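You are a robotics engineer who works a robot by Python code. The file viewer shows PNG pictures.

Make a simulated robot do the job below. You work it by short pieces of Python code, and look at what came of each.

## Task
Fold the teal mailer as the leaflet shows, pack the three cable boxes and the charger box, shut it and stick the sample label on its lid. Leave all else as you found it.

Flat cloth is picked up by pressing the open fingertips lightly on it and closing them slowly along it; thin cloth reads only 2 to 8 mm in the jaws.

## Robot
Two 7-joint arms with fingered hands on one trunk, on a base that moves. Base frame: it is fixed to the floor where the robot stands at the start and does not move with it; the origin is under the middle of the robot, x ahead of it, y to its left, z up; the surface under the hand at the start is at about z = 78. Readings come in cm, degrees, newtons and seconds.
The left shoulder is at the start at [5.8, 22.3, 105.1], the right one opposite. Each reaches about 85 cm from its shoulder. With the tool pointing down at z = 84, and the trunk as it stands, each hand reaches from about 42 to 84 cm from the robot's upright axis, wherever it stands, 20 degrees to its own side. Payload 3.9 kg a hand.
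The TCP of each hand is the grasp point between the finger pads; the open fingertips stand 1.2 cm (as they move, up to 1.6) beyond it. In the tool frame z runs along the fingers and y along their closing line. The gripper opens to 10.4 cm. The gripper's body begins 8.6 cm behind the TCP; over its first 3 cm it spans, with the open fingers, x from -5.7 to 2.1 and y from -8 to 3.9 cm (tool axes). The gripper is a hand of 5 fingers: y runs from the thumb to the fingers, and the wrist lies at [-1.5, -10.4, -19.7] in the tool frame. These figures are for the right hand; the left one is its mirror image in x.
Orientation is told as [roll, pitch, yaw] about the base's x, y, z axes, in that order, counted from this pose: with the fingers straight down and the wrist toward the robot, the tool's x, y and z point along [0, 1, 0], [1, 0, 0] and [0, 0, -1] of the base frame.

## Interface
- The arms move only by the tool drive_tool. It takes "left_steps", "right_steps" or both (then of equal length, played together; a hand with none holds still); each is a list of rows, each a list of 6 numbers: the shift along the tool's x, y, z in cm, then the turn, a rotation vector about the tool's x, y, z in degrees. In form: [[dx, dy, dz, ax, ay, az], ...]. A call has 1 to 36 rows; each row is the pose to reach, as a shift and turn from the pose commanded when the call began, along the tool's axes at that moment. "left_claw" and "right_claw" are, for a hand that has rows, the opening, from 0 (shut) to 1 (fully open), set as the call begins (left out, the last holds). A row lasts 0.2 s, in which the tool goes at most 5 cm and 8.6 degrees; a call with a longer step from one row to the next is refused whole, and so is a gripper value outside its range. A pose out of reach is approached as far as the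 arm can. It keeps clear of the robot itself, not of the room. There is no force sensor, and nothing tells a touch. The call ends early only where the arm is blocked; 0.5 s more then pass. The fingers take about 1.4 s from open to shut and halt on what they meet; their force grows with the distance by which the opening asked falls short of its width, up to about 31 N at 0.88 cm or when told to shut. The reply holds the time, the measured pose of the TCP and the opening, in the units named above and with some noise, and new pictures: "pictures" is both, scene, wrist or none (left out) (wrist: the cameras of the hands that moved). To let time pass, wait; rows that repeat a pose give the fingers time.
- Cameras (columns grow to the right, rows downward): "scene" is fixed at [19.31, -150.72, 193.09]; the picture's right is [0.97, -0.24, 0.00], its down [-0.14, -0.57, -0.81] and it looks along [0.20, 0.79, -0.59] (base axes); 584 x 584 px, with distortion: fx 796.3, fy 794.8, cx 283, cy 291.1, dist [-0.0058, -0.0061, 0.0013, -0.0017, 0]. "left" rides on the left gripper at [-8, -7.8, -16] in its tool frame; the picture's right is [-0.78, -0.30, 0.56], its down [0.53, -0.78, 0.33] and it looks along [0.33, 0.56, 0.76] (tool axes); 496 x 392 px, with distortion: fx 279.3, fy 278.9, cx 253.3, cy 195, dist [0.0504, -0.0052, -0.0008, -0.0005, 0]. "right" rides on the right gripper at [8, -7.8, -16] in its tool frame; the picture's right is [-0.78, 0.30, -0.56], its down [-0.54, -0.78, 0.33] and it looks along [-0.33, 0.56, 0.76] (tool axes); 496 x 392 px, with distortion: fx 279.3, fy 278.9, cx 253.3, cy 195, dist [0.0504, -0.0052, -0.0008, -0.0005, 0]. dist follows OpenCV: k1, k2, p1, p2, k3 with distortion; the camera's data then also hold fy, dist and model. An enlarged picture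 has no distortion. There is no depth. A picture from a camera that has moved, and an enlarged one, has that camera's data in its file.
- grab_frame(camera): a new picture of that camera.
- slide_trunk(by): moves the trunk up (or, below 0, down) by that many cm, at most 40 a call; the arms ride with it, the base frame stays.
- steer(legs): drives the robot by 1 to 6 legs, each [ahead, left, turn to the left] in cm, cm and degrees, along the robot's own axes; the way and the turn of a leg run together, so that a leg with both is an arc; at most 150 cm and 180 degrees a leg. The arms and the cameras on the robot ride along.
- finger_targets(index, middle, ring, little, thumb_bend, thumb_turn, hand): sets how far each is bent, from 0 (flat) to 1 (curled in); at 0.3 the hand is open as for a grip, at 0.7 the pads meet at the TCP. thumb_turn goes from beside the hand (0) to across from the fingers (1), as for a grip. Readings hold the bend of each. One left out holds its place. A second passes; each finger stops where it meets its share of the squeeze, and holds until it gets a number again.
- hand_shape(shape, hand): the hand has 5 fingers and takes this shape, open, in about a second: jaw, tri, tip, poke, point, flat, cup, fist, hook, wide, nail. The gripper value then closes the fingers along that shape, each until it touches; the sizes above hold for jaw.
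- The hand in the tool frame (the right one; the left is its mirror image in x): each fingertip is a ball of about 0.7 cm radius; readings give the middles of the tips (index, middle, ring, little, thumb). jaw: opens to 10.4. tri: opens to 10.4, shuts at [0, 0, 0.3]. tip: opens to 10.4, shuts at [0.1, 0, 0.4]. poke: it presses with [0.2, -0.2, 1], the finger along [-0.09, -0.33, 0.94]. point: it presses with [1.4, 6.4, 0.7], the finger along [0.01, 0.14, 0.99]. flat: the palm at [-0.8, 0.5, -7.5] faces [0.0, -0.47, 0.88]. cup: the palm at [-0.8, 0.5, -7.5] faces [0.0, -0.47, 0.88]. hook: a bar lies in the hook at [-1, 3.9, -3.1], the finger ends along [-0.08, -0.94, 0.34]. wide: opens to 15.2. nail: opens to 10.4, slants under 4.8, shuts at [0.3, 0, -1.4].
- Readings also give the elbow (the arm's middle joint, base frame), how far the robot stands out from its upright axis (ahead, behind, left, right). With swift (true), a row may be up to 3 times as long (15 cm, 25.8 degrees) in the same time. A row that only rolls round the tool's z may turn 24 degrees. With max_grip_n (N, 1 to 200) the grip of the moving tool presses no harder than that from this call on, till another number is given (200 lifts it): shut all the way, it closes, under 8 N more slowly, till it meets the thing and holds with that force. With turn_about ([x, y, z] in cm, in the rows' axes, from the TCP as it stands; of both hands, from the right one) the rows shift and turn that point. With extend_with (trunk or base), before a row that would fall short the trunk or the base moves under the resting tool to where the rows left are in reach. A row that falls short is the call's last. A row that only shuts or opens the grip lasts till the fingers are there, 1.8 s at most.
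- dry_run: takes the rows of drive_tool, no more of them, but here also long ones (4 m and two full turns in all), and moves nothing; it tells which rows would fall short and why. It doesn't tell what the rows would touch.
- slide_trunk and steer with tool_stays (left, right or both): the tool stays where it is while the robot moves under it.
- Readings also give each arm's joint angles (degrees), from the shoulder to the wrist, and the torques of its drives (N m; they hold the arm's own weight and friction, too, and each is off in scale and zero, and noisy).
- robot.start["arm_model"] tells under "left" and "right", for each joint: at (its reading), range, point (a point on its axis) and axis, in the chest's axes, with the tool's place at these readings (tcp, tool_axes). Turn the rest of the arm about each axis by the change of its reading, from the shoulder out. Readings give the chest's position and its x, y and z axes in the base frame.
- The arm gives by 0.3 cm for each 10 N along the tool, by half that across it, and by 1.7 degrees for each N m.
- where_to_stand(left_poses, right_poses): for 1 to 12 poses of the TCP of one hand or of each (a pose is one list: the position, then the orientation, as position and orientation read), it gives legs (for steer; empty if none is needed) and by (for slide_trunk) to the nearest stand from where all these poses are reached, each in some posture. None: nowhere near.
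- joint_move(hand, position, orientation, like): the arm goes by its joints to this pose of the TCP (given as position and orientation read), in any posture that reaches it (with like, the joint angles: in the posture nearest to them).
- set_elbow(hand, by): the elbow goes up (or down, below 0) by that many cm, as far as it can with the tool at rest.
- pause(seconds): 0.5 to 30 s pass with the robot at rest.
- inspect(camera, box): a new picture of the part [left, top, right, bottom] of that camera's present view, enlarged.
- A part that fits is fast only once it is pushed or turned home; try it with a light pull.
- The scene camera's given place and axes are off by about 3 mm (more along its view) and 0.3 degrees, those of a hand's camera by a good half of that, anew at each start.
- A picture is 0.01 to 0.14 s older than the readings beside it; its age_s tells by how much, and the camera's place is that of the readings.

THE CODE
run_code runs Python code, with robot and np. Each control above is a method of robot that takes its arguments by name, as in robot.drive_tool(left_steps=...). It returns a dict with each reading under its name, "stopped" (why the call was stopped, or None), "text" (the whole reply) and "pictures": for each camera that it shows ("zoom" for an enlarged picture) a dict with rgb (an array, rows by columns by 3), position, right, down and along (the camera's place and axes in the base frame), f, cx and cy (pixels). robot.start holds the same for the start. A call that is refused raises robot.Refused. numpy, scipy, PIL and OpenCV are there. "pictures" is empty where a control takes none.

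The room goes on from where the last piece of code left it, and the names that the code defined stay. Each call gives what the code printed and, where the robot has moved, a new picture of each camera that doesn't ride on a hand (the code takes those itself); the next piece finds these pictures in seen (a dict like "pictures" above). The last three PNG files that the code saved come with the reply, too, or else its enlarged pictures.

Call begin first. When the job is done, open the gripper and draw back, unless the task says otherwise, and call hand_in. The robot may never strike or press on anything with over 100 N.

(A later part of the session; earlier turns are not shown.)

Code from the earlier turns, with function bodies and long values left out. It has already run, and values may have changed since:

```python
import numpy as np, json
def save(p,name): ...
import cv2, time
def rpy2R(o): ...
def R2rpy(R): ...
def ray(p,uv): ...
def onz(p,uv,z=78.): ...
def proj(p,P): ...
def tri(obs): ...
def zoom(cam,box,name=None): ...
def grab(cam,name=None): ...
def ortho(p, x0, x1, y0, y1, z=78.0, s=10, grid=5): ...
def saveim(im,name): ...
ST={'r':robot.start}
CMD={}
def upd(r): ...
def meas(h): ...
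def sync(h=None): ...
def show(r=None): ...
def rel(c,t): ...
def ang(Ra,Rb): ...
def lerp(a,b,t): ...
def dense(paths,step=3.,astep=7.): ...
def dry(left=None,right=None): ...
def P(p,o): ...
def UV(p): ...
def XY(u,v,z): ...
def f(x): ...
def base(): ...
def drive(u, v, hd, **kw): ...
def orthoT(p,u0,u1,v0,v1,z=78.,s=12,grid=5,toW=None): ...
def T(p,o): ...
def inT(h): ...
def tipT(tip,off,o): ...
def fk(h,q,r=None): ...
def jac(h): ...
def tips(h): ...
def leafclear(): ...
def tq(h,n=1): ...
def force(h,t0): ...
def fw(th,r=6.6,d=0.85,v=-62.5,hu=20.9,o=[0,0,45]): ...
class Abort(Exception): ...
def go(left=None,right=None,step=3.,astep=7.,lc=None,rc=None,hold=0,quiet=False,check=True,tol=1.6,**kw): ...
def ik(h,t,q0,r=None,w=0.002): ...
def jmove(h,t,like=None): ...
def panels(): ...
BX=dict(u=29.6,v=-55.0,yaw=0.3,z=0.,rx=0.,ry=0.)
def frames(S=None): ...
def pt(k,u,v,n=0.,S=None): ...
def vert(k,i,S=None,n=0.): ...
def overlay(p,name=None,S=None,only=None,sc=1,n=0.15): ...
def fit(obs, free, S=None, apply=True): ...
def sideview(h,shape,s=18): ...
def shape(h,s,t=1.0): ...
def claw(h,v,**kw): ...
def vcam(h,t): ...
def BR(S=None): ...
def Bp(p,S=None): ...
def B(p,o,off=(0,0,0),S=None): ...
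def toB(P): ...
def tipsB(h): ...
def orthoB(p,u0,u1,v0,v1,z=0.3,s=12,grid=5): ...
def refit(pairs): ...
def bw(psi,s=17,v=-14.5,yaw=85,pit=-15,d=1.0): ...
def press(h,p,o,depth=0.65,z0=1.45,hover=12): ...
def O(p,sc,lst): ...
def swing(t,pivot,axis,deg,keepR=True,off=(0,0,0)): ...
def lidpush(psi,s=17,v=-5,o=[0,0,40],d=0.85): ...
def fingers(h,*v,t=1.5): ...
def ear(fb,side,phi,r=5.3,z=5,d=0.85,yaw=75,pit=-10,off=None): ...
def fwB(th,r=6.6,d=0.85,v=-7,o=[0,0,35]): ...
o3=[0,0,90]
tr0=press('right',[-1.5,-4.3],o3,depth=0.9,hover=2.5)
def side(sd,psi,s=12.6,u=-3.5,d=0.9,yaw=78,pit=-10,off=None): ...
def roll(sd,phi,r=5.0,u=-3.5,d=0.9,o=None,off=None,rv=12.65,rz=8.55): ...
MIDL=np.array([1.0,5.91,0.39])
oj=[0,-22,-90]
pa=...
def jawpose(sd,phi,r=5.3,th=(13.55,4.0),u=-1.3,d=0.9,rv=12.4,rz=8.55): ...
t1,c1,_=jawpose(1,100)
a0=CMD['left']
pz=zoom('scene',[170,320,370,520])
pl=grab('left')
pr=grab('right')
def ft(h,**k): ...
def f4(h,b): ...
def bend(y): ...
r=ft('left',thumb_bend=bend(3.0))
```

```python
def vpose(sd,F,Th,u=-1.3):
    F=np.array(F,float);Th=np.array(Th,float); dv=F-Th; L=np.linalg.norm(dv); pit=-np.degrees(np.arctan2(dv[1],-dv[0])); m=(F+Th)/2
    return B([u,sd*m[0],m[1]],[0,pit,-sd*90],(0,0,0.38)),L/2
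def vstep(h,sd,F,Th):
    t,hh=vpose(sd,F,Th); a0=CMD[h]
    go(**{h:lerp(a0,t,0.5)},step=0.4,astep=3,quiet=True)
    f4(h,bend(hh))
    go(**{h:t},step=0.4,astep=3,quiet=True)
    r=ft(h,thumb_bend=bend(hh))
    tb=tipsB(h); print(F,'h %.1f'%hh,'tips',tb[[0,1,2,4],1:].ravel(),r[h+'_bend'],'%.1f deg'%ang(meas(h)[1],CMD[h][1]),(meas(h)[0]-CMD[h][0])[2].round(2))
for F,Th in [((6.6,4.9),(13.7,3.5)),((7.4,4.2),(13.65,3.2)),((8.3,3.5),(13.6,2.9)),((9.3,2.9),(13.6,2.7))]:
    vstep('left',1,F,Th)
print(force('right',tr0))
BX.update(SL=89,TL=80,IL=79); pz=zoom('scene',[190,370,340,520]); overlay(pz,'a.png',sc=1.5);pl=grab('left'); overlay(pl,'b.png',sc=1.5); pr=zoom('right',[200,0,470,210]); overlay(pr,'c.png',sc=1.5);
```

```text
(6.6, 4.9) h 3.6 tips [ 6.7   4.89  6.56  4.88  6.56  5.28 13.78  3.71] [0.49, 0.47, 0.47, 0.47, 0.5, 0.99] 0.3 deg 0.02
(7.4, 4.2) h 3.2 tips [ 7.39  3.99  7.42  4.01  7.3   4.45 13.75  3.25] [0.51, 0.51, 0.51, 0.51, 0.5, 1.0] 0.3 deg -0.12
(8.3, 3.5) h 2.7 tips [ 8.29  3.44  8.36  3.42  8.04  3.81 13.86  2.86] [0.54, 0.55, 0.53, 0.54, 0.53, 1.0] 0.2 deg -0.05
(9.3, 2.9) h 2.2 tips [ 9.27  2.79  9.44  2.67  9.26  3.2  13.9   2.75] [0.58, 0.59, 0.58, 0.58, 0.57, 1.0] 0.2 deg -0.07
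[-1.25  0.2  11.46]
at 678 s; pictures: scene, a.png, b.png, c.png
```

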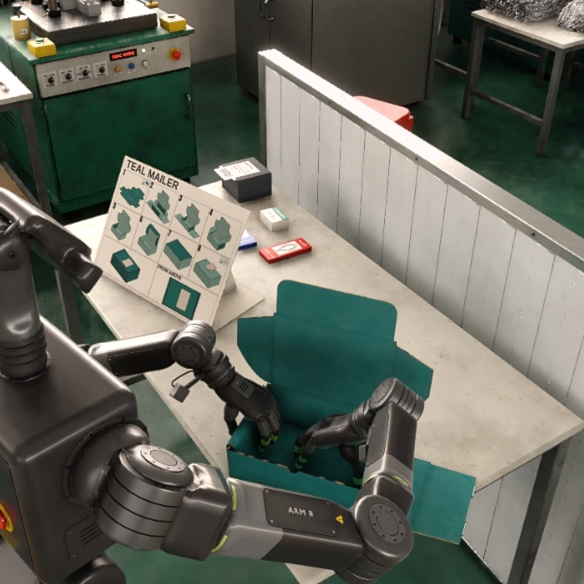

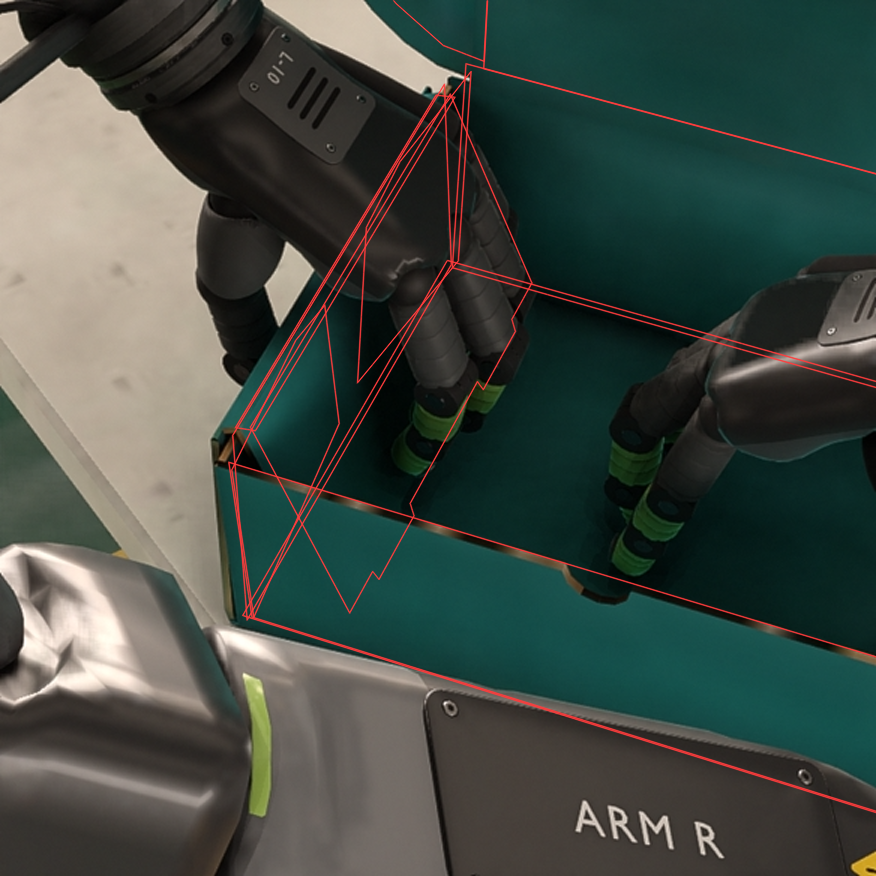

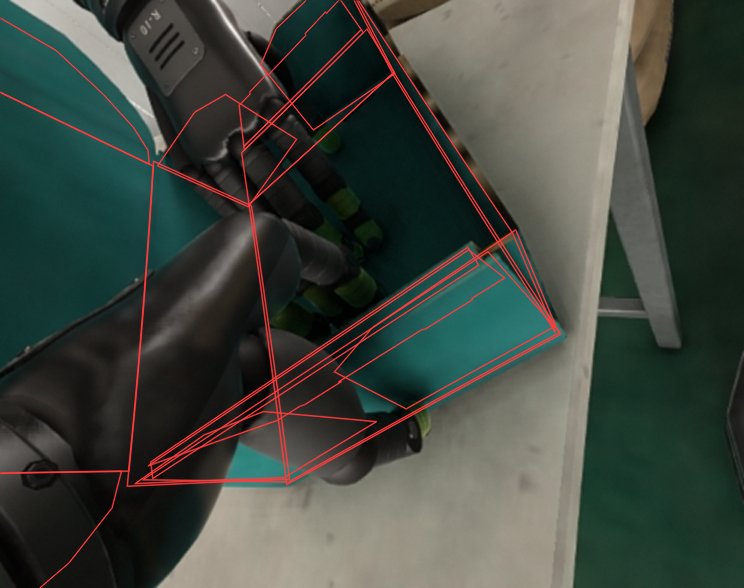

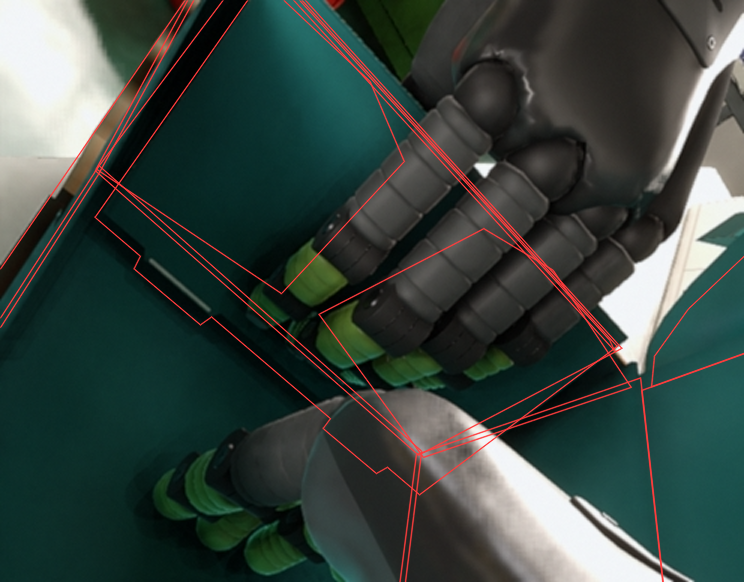

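```python
for F,Th in [((10.1,2.6),(13.65,2.55)),((10.7,2.5),(13.65,2.5)),((11.3,2.5),(13.45,2.5))]:
    vstep('left',1,F,Th)
print(force('right',tr0))
def bright(p,g=0.6):
    q=dict(p); q['rgb']=(255*(np.asarray(p['rgb'])/255.)**g).astype(np.uint8); return q
def big(p,name,sc=1.6,g=0.65): saveim(cv2.resize(bright(p,g)['rgb'],None,fx=sc,fy=sc,interpolation=cv2.INTER_CUBIC),name)
BX.update(SL=90,TL=90,IL=90); pz=zoom('scene',[200,380,320,500]); big(pz,'a.png'); pr=zoom('right',[200,0,470,210]); big(pr,'b.png'); overlay(bright(pr),'c.png',sc=1.6);
```

```text
(10.1, 2.6) h 1.8 tips [10.6   2.61 10.07  2.52 10.11  2.88 13.99  2.56] [0.65, 0.61, 0.61, 0.61, 0.6, 1.0] 0.3 deg -0.04
(10.7, 2.5) h 1.5 tips [10.71  2.25 10.81  2.23 10.69  2.72 13.85  2.46] [0.64, 0.65, 0.64, 0.64, 0.63, 1.0] 0.3 deg -0.16
(11.3, 2.5) h 1.1 tips [11.56  2.22 11.61  2.19 11.36  2.44 13.71  2.21] [0.68, 0.68, 0.67, 0.67, 0.69, 1.0] 0.3 deg -0.3
[-2.34  0.74 10.62]
at 692 s; pictures: scene, a.png, b.png, c.png
```

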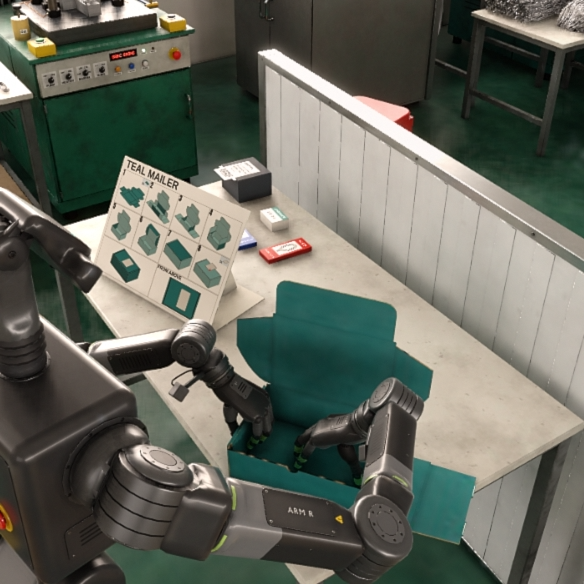

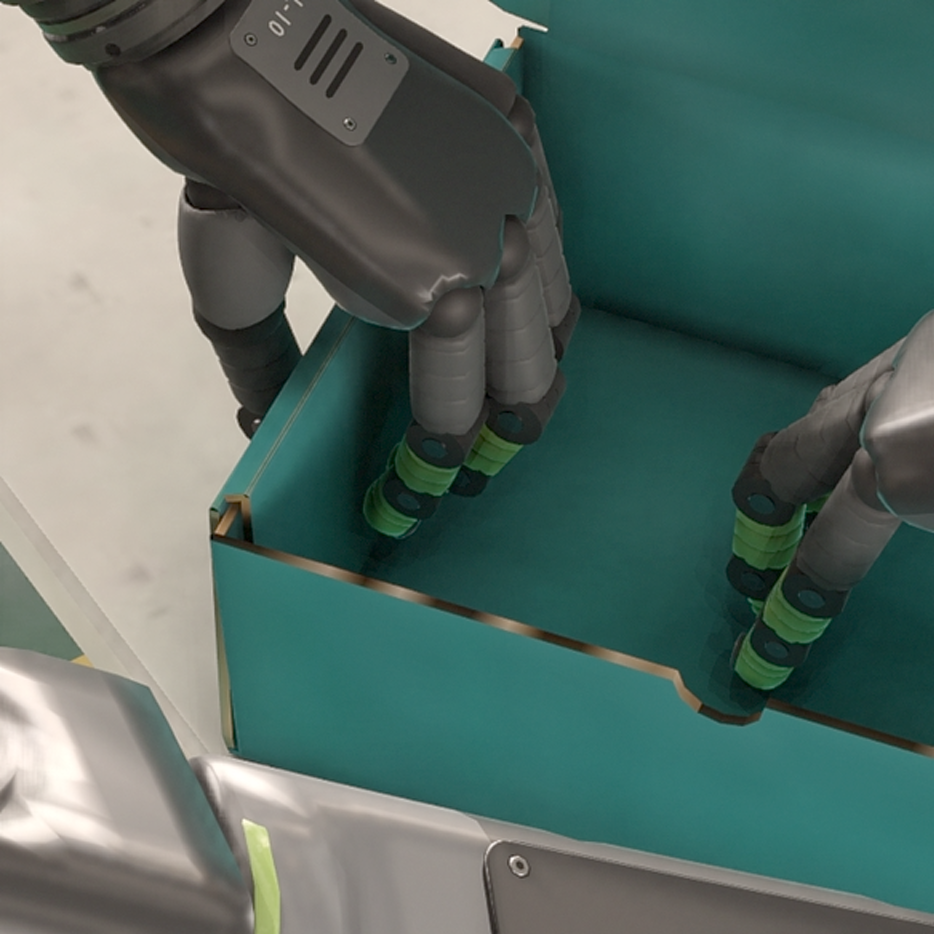

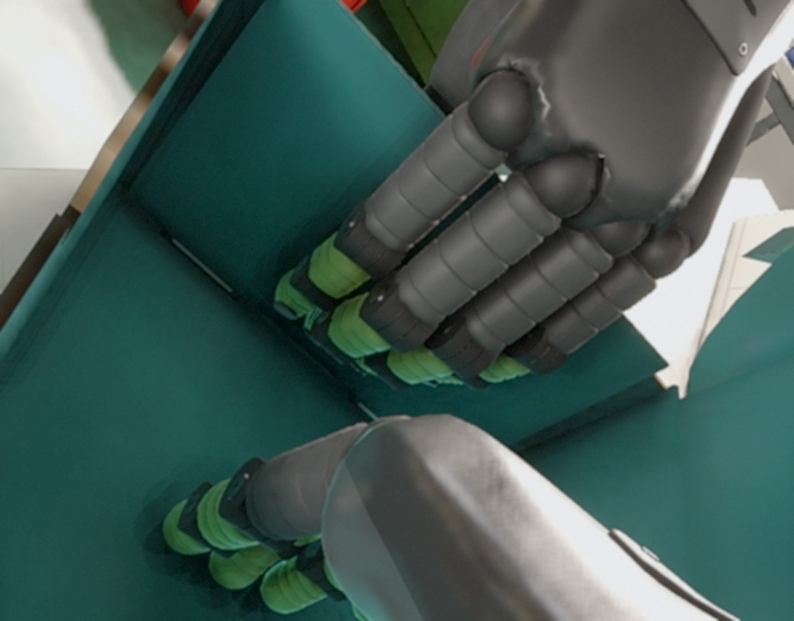

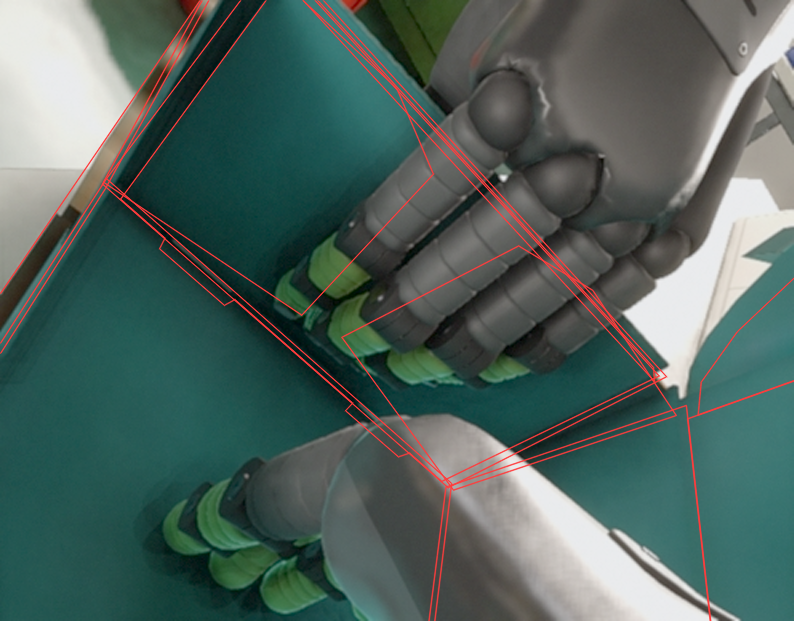

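```python
pr0=zoom('right',[245,60,345,150]); big(pr0,'a.png')
f4('left',0.72); r=ft('left',thumb_bend=0.72); print(tipsB('left'),r['left_bend'])
tl0=tq('left'); p,R=CMD['left']; go(left=(p+[0,0,-0.35],R),step=0.1); print(force('left',tl0),tipsB('left'))
pr=zoom('right',[245,60,345,150]); big(pr,'b.png'); pz=zoom('scene',[215,410,295,490]); big(pz,'c.png')
```

```text
[[-1.86 11.91  2.78]
 [-0.14 11.96  2.79]
 [ 1.37 12.06  3.1 ]
 [ 2.81 11.73  4.25]
 [-1.19 13.95  2.4 ]] [0.72, 0.72, 0.72, 0.72, 0.7, 1.0]
  left at [ 22.8 -55.5  80.8] [  0.1   0.1 -53.9] err [ 0.12 -0.03  0.22] 0.4 deg op 0.58
[ 0.69 -0.35  3.68] [[-1.8  11.99  2.56]
 [-0.08 12.01  2.59]
 [ 1.41 12.    3.03]
 [ 2.78 11.66  4.1 ]
 [-1.21 13.88  2.23]]
at 696 s; pictures: scene, a.png, b.png, c.png
```

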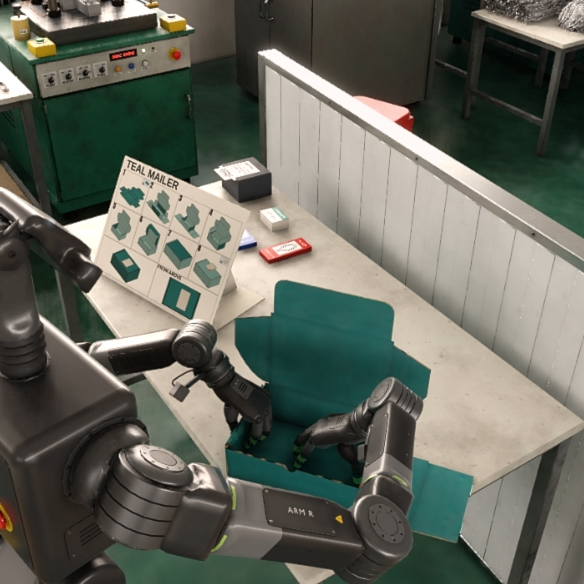

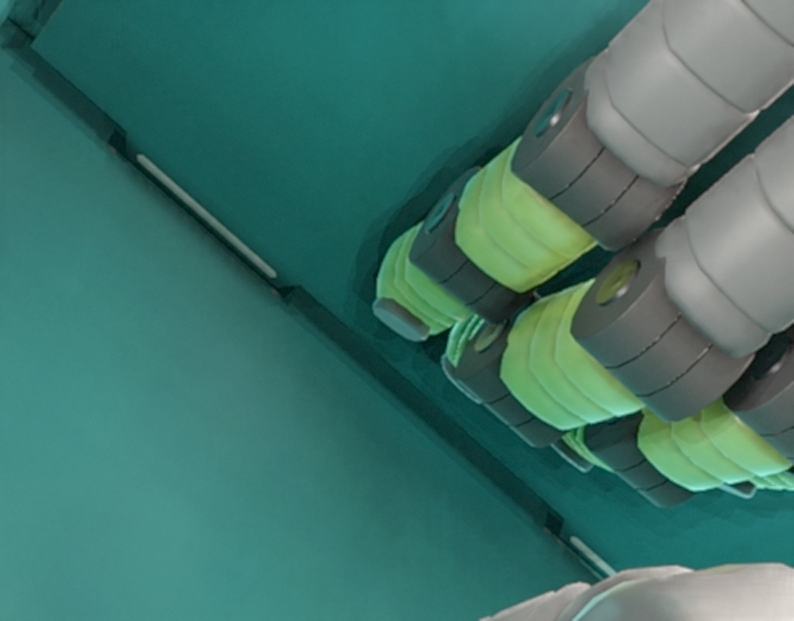

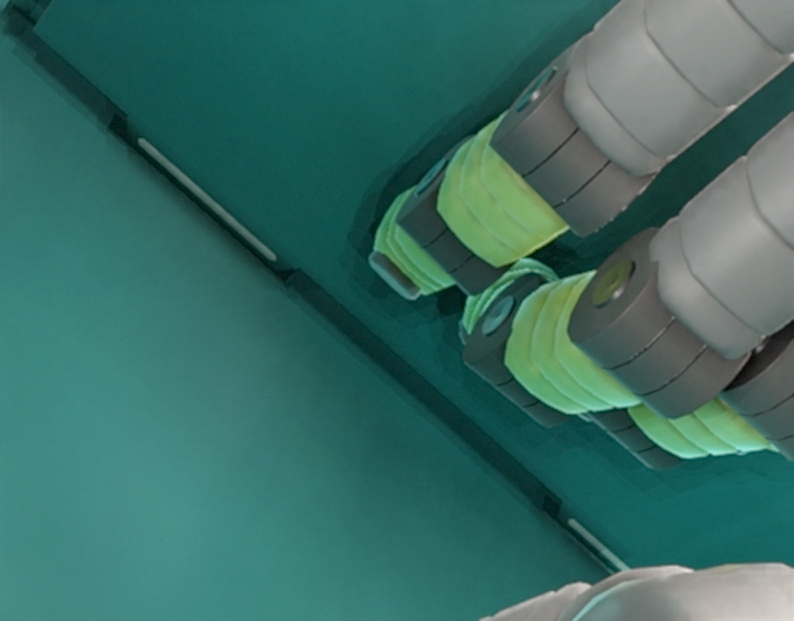

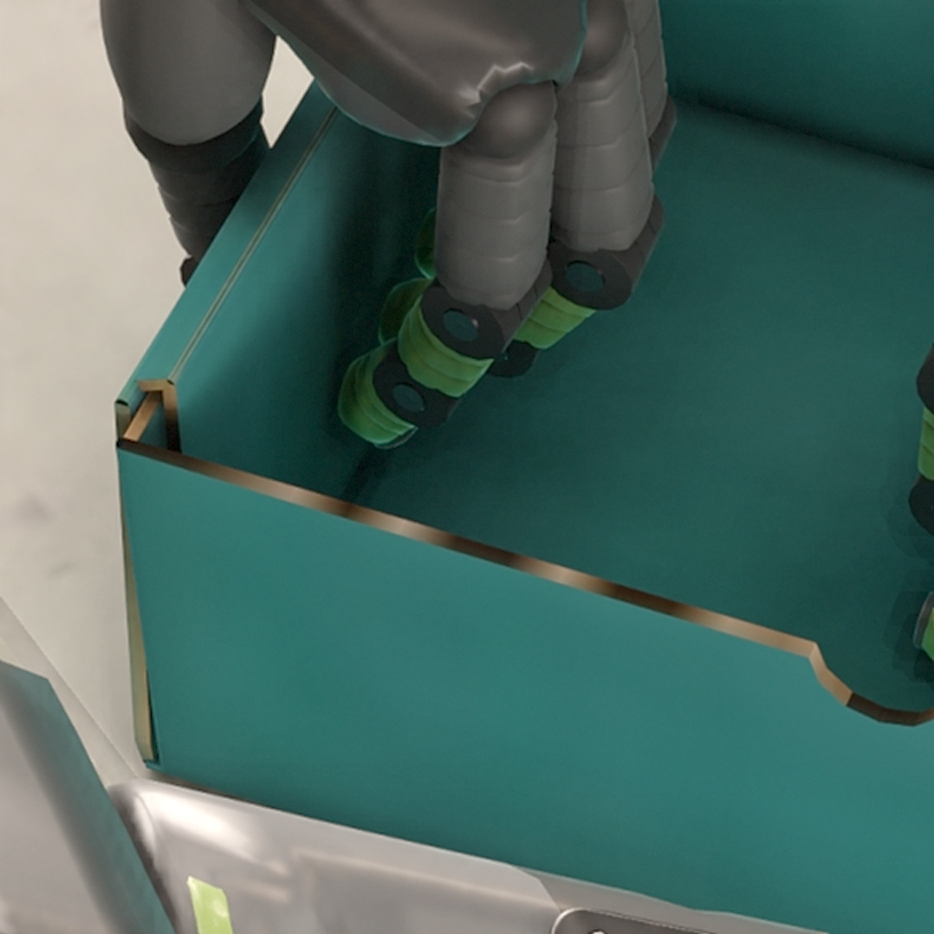

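```python
go(left=(p,R),step=0.2,quiet=True)
r=f4('left',0.62); print(tipsB('left')[:3],r['left_bend'])
pr=zoom('right',[245,60,345,150]); big(pr,'a.png')
r=f4('left',0.54); print(tipsB('left')[:3],r['left_bend'])
pr=zoom('right',[245,60,345,150]); big(pr,'b.png'); pz=zoom('scene',[215,410,295,490]); big(pz,'c.png')
```

```text
[[-1.88 10.75  2.44]
 [-0.14 10.94  2.55]
 [ 1.42 10.87  2.82]] [0.63, 0.65, 0.64, 0.62, 0.71, 1.0]
[[-1.81  9.63  2.45]
 [-0.15  9.48  2.61]
 [ 1.49  9.58  2.71]] [0.54, 0.54, 0.54, 0.54, 0.74, 1.0]
at 702 s; pictures: scene, a.png, b.png, c.png
```

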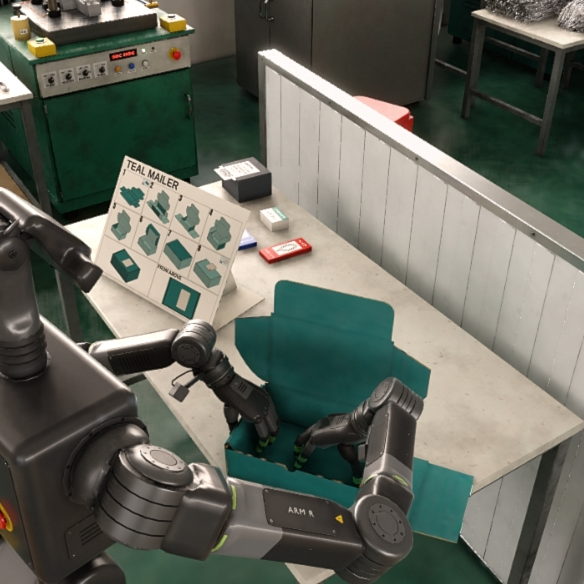

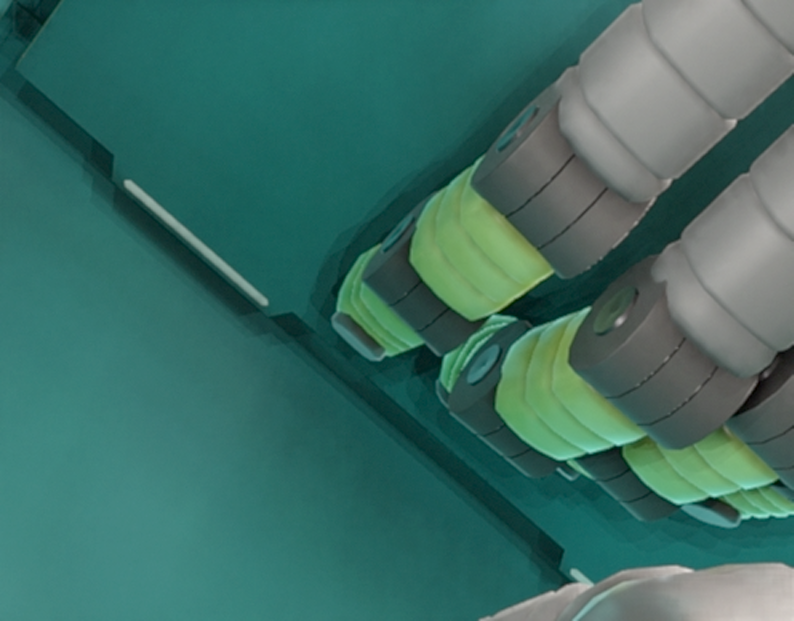

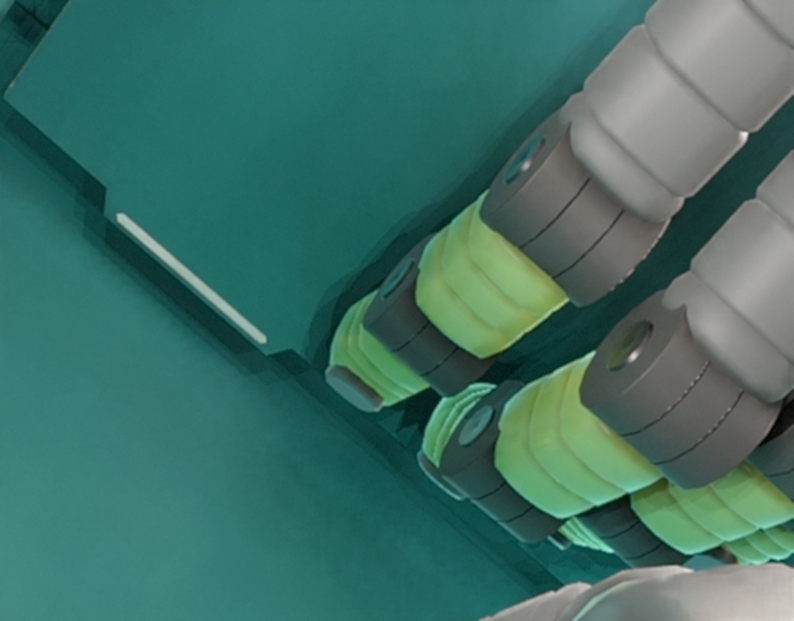

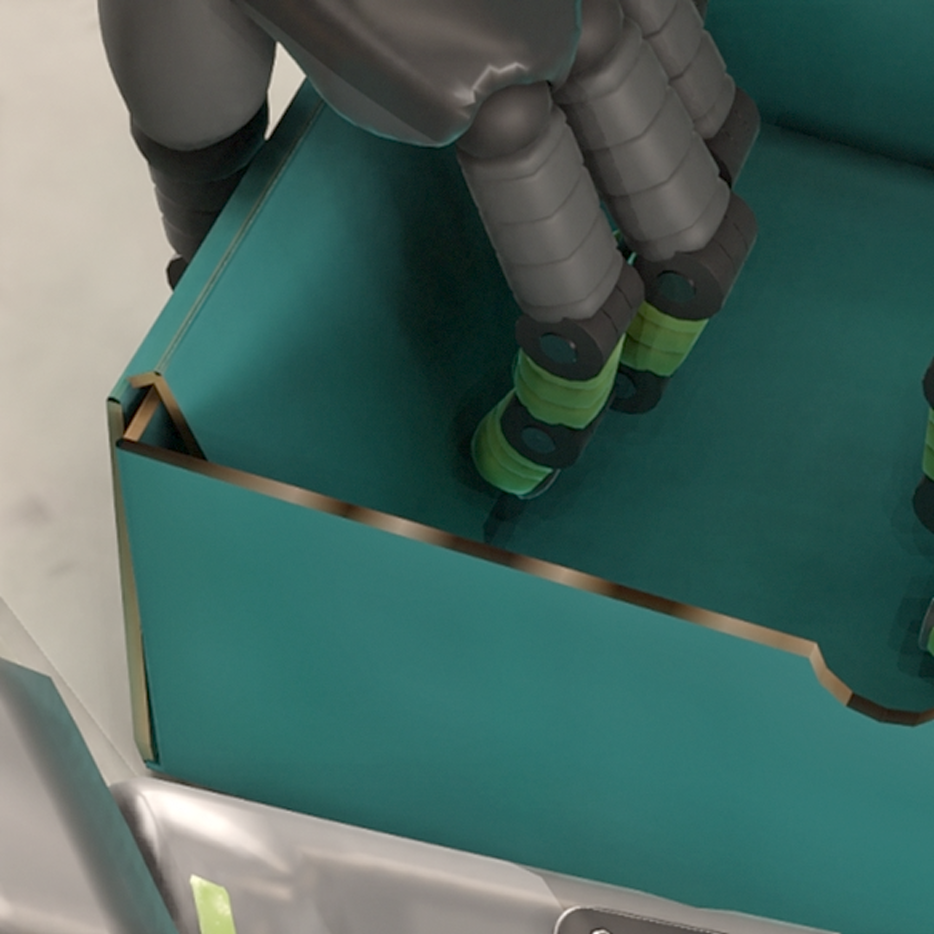

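```python
f4('left',0.62); r=f4('left',0.68); print(tipsB('left'),r['left_bend'])
pr=zoom('right',[245,60,345,150]); big(pr,'a.png')
go(right=[B([-1.5,-4.3,3],o3),B([-1.5,-4.8,13],o3),B([-7,-10,15],[0,0,60])],step=2)
shape('right','point'); IDX=fingers('right',0,1,1,1,1,0.5)[0]
pr=grab('right'); overlay(bright(pr),'b.png',sc=1.6); pz=zoom('scene',[200,330,500,584]); overlay(pz,'c.png',sc=1.5);
```

```text
[[-1.82 11.89  2.49]
 [-0.07 11.53  2.26]
 [ 1.54 11.37  2.7 ]
 [ 3.02 11.19  3.99]
 [-1.09 14.13  2.13]] [0.71, 0.67, 0.69, 0.67, 0.7, 1.0]
  right at [ 31.56 -76.92  93.18] [-0.1  0.1 96.4] err [ 0.16 -0.06  0.13] 0.2 deg op 10.12
[[1.19, 9.65, -2.61], [-1.02, -0.74, -5.65], [-2.49, -0.92, -6.22], [-3.69, -1.03, -6.68], [2.19, 3.59, -3.49]]
at 715 s; pictures: scene, a.png, b.png, c.png
```

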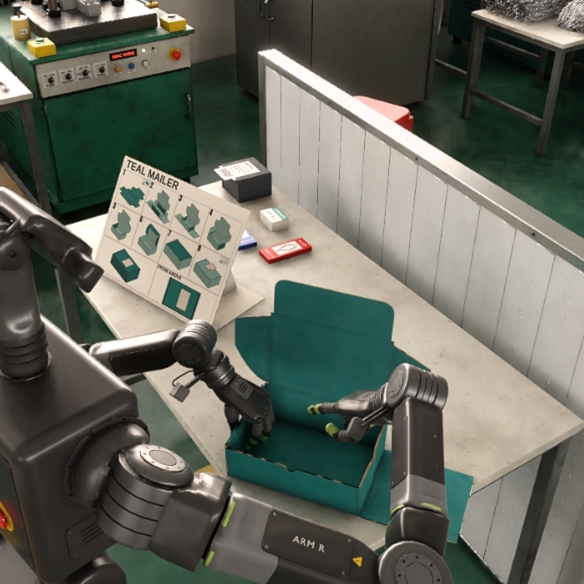

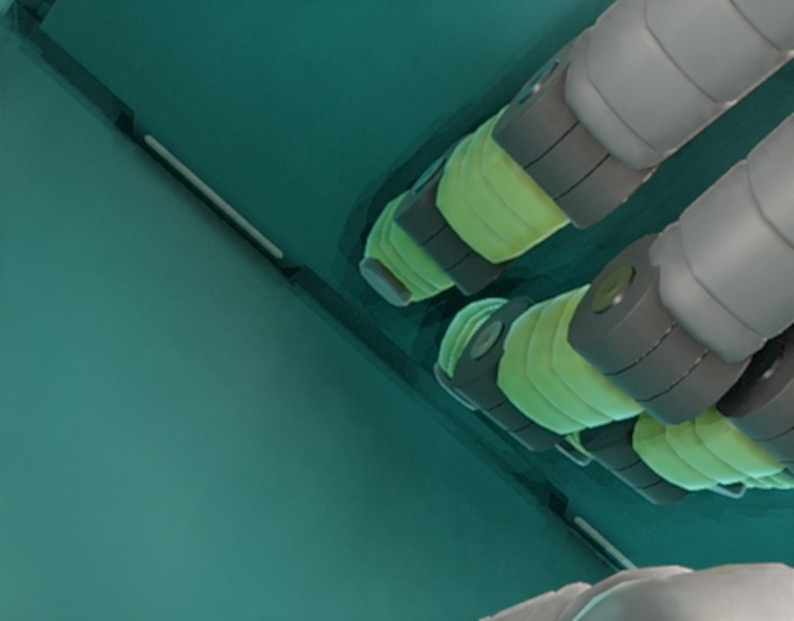

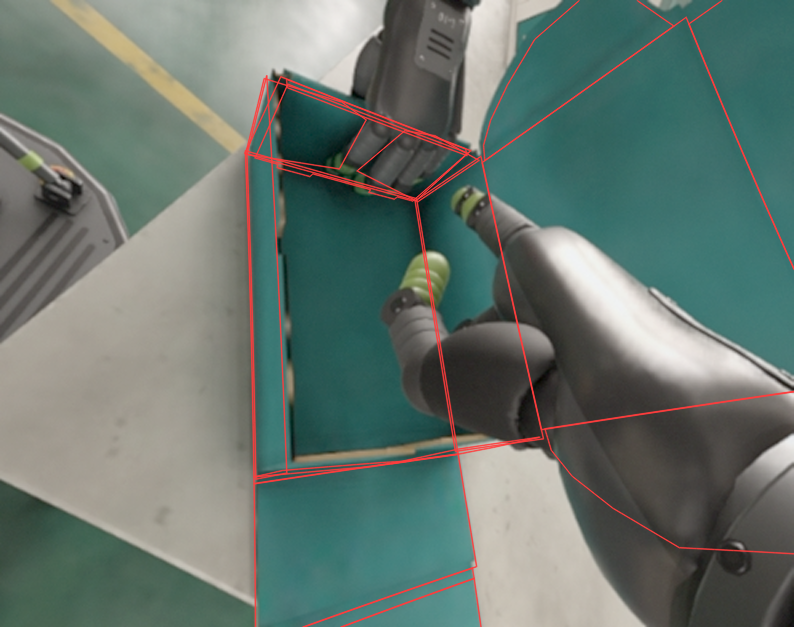

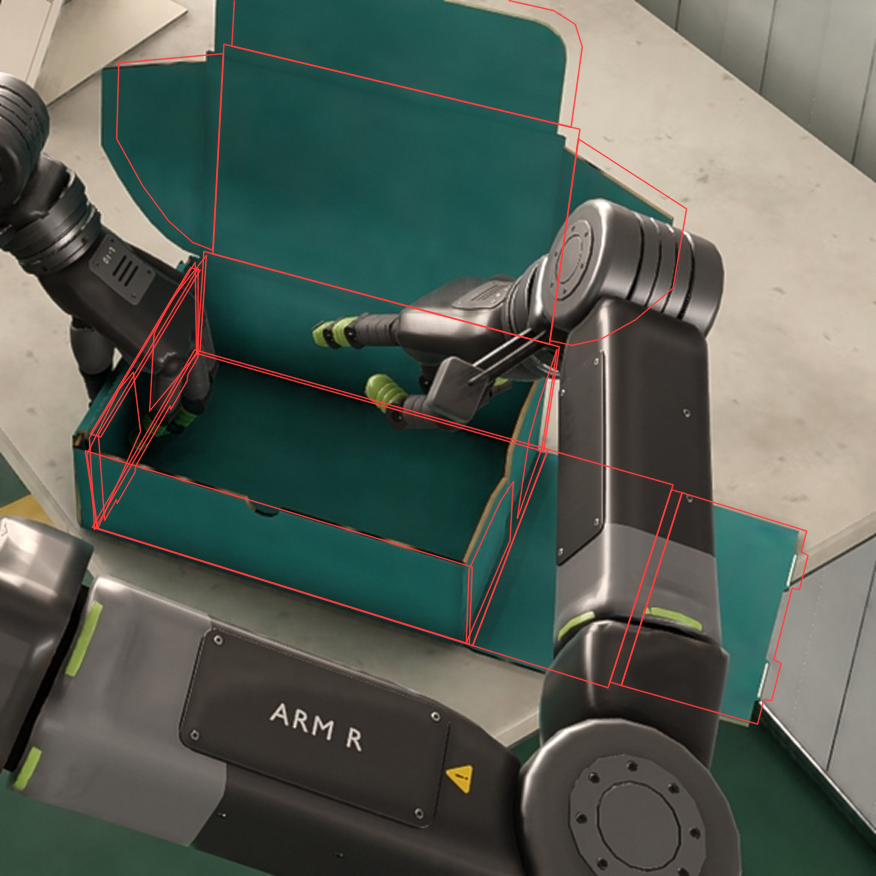

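```python
c=UV(Bp([0,0.55,0])); BX.update(u=float(c[0]),v=float(c[1]),F=85,B=83)
shape('right','point'); PT=np.array(ST['r']['right_fingertips'][0]); print(PT)
op=[0,0,50]
pp=[B([-7,4,16],op,PT),B([-6.2,12.15,12.5],op,PT),B([-6.2,12.15,10.4],op,PT)]
print(dry(right=pp)[:300])
go(right=pp[:2],step=2); go(right=pp[2],step=1); print(tipsB('right')[0])
pr=zoom('right',[130,120,370,310]); overlay(bright(pr),'a.png',sc=1.6); pz=zoom('scene',[195,390,295,490]); big(pz,'b.png'); pl=grab('left'); overlay(bright(pl),'c.png',sc=1.6);
```

```text
[ 1.39  6.31 -0.05]
every row is in reach
right fingertips at the last pose, as now bent (base frame): [[35.6, -49.5, 88.4], [39.6, -55.7, 94.1], [41.1, -55.5, 94.6], [42.3, -55.3, 95.1], [36.0, -52.7, 91.1]]
  right at [ 19.51 -64.47  90.55] [-0.1  0.2 86.3] err [-0.03  0.04  0.05] 0.3 deg op 9.59
  right at [ 19.48 -64.48  88.44] [-0.1  0.1 86.3] err [-0.07  0.02  0.04] 0.2 deg op 9.59
[-6.23 12.2  10.43]
at 721 s; pictures: scene, a.png, b.png, c.png
```

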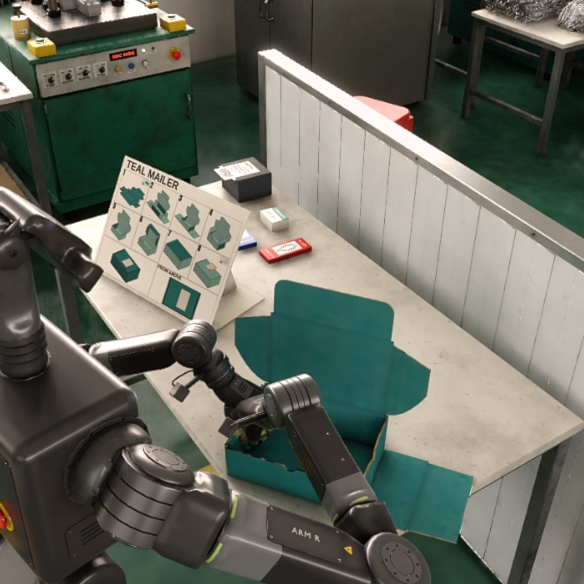

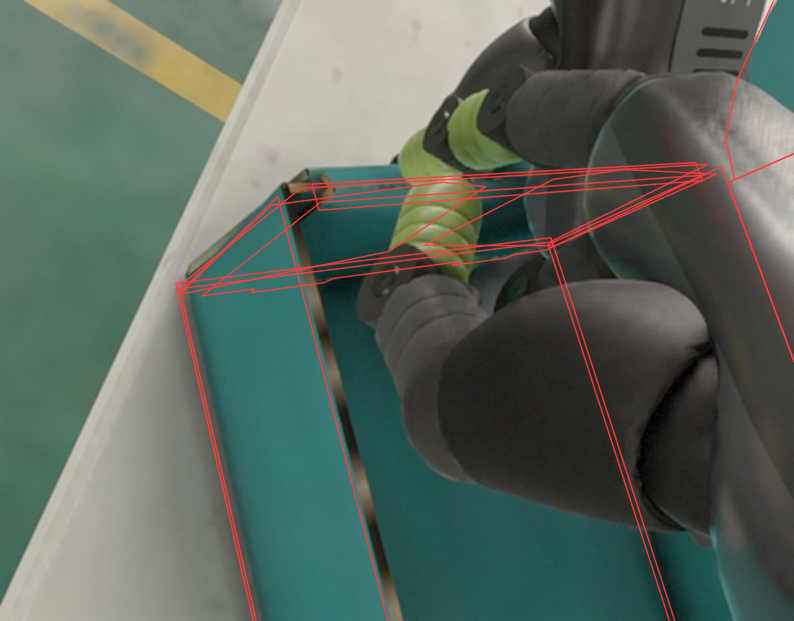

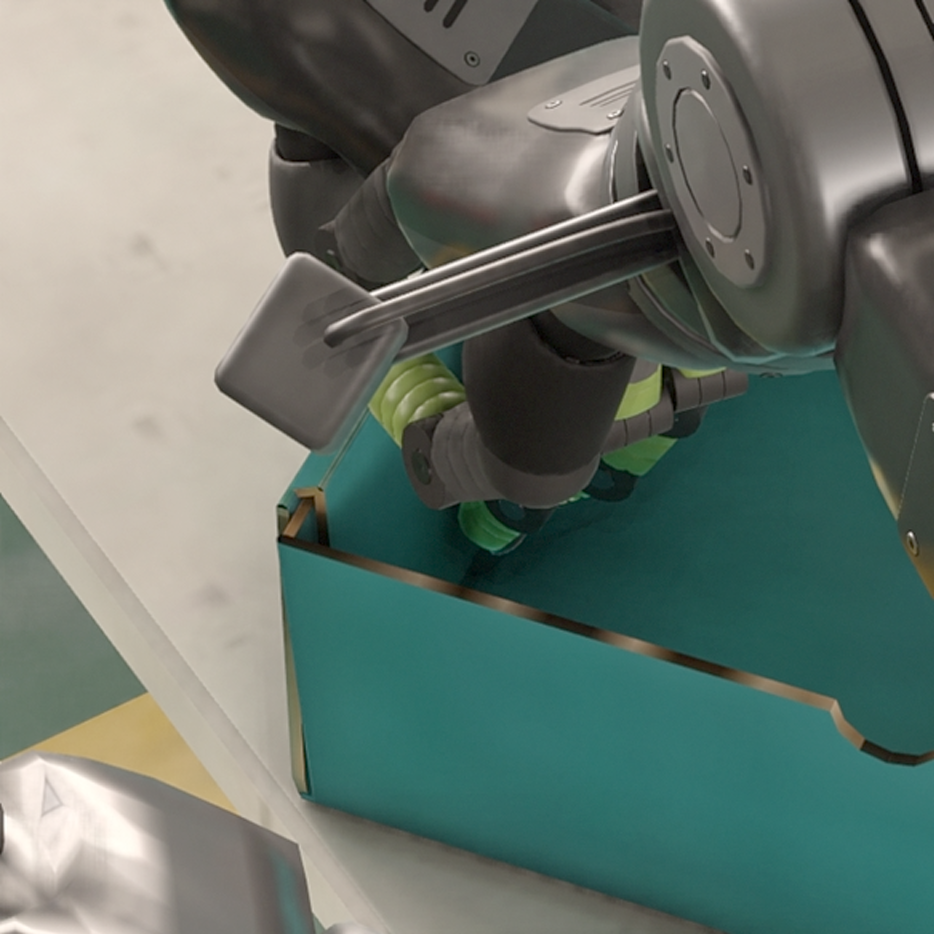

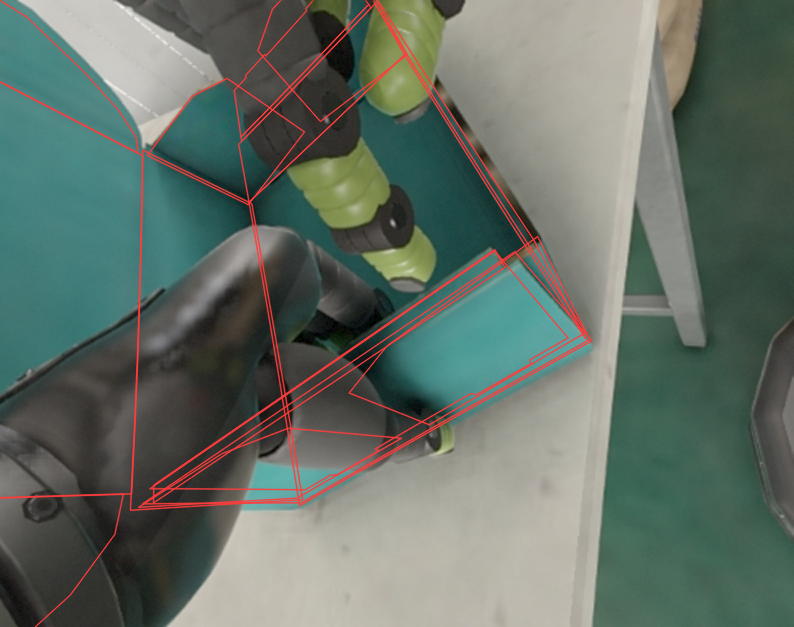

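```python
go(right=B([-6.0,12.3,10.1],op,PT),step=0.5,quiet=True); tr0=tq('right')
for z in np.arange(9.8,8.0,-0.2):
    go(right=B([-6.0,12.3,z],op,PT),step=0.3,quiet=True); F=force('right',tr0)
    print('%.1f'%z,tipsB('right')[0],F,tipsB('left')[0])
    if F[2]>12: break
pr=zoom('right',[130,120,370,310]); big(pr,'a.png'); pz=zoom('scene',[195,390,295,490]); big(pz,'b.png')
```

```text
9.8 [-5.89 12.25  9.78] [ 0.15  0.88 -0.68] [-2.01 11.33  2.33]
9.6 [-5.97 12.51  9.53] [ 0.54 -0.11  0.24] [-2.01 11.33  2.33]
9.4 [-5.93 12.34  9.44] [1.39 1.95 0.18] [-2.01 11.33  2.34]
9.2 [-5.95 12.5   9.4 ] [0.18 2.07 1.67] [-2.02 11.32  2.34]
9.0 [-5.89 12.39  9.39] [0.41 0.18 4.97] [-2.02 11.33  2.33]
8.8 [-5.87 12.44  9.11] [0.33 3.21 4.49] [-2.04 11.34  2.34]
8.6 [-5.82 12.61  9.1 ] [-0.7   2.63  7.95] [-1.97 11.36  2.29]
8.4 [-5.88 12.75  9.11] [ 0.51  1.26 11.47] [-1.99 11.37  2.29]
8.2 [-5.82 12.68  9.27] [-0.39  2.29 13.59] [-1.99 11.37  2.29]
at 727 s; pictures: scene, a.png, b.png
```

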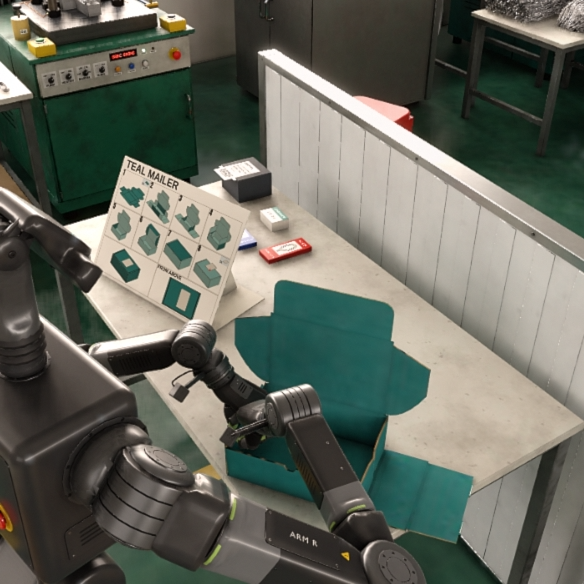

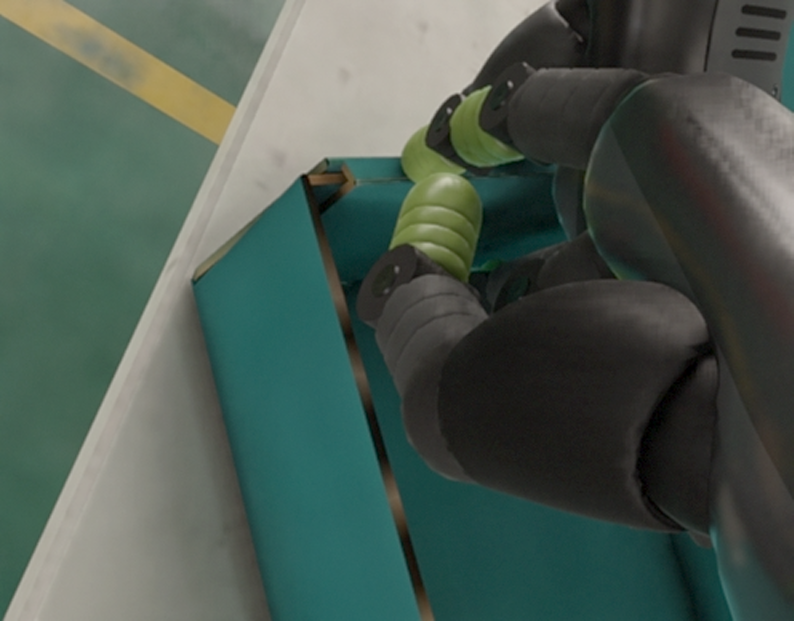

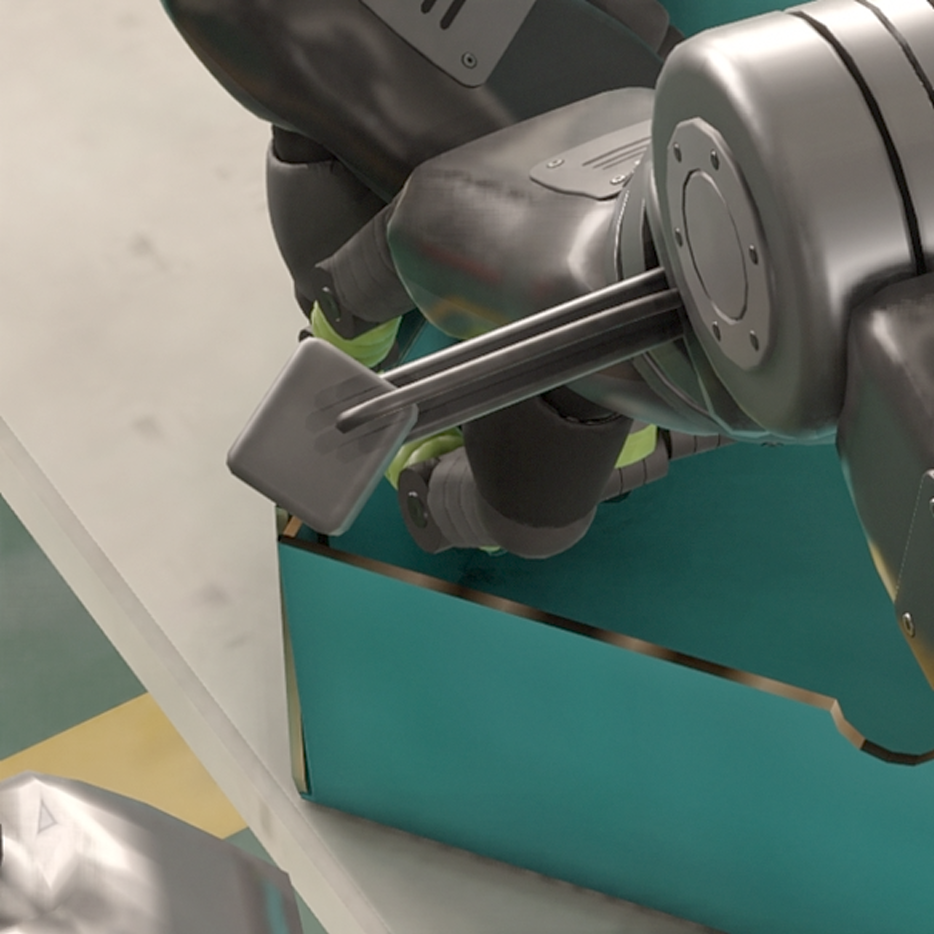

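```python
go(right=[B([-6.0,12.3,12],op,PT),B([-4,0,14],[0,0,80],PT)],step=1.5)
go(right=B([-2,-7,12],[0,0,90]))
pr=zoom('right',[150,0,400,200]); big(pr,'a.png')
r=f4('left',0.55); r=ft('left',thumb_bend=0.55); print(tipsB('left'))
pr=zoom('right',[150,0,400,200]); big(pr,'b.png'); pz=zoom('scene',[205,385,315,495]); big(pz,'c.png')
```

```text
right at [ 31.46 -71.66  92.12] [ -0.1   0.  116.5] err [-0.14 -0.04  0.12] 0.1 deg op 0.0
  right at [ 33.29 -71.    90.24] [ -0.2   0.2 126.6] err [-0.02  0.03  0.19] 0.3 deg op 0.0
[[-2.08  9.23  2.48]
 [-0.26  9.25  2.49]
 [ 1.32  9.14  2.92]
 [ 2.75  8.95  4.06]
 [-1.29 14.69  2.69]]
at 734 s; pictures: scene, a.png, b.png, c.png
```

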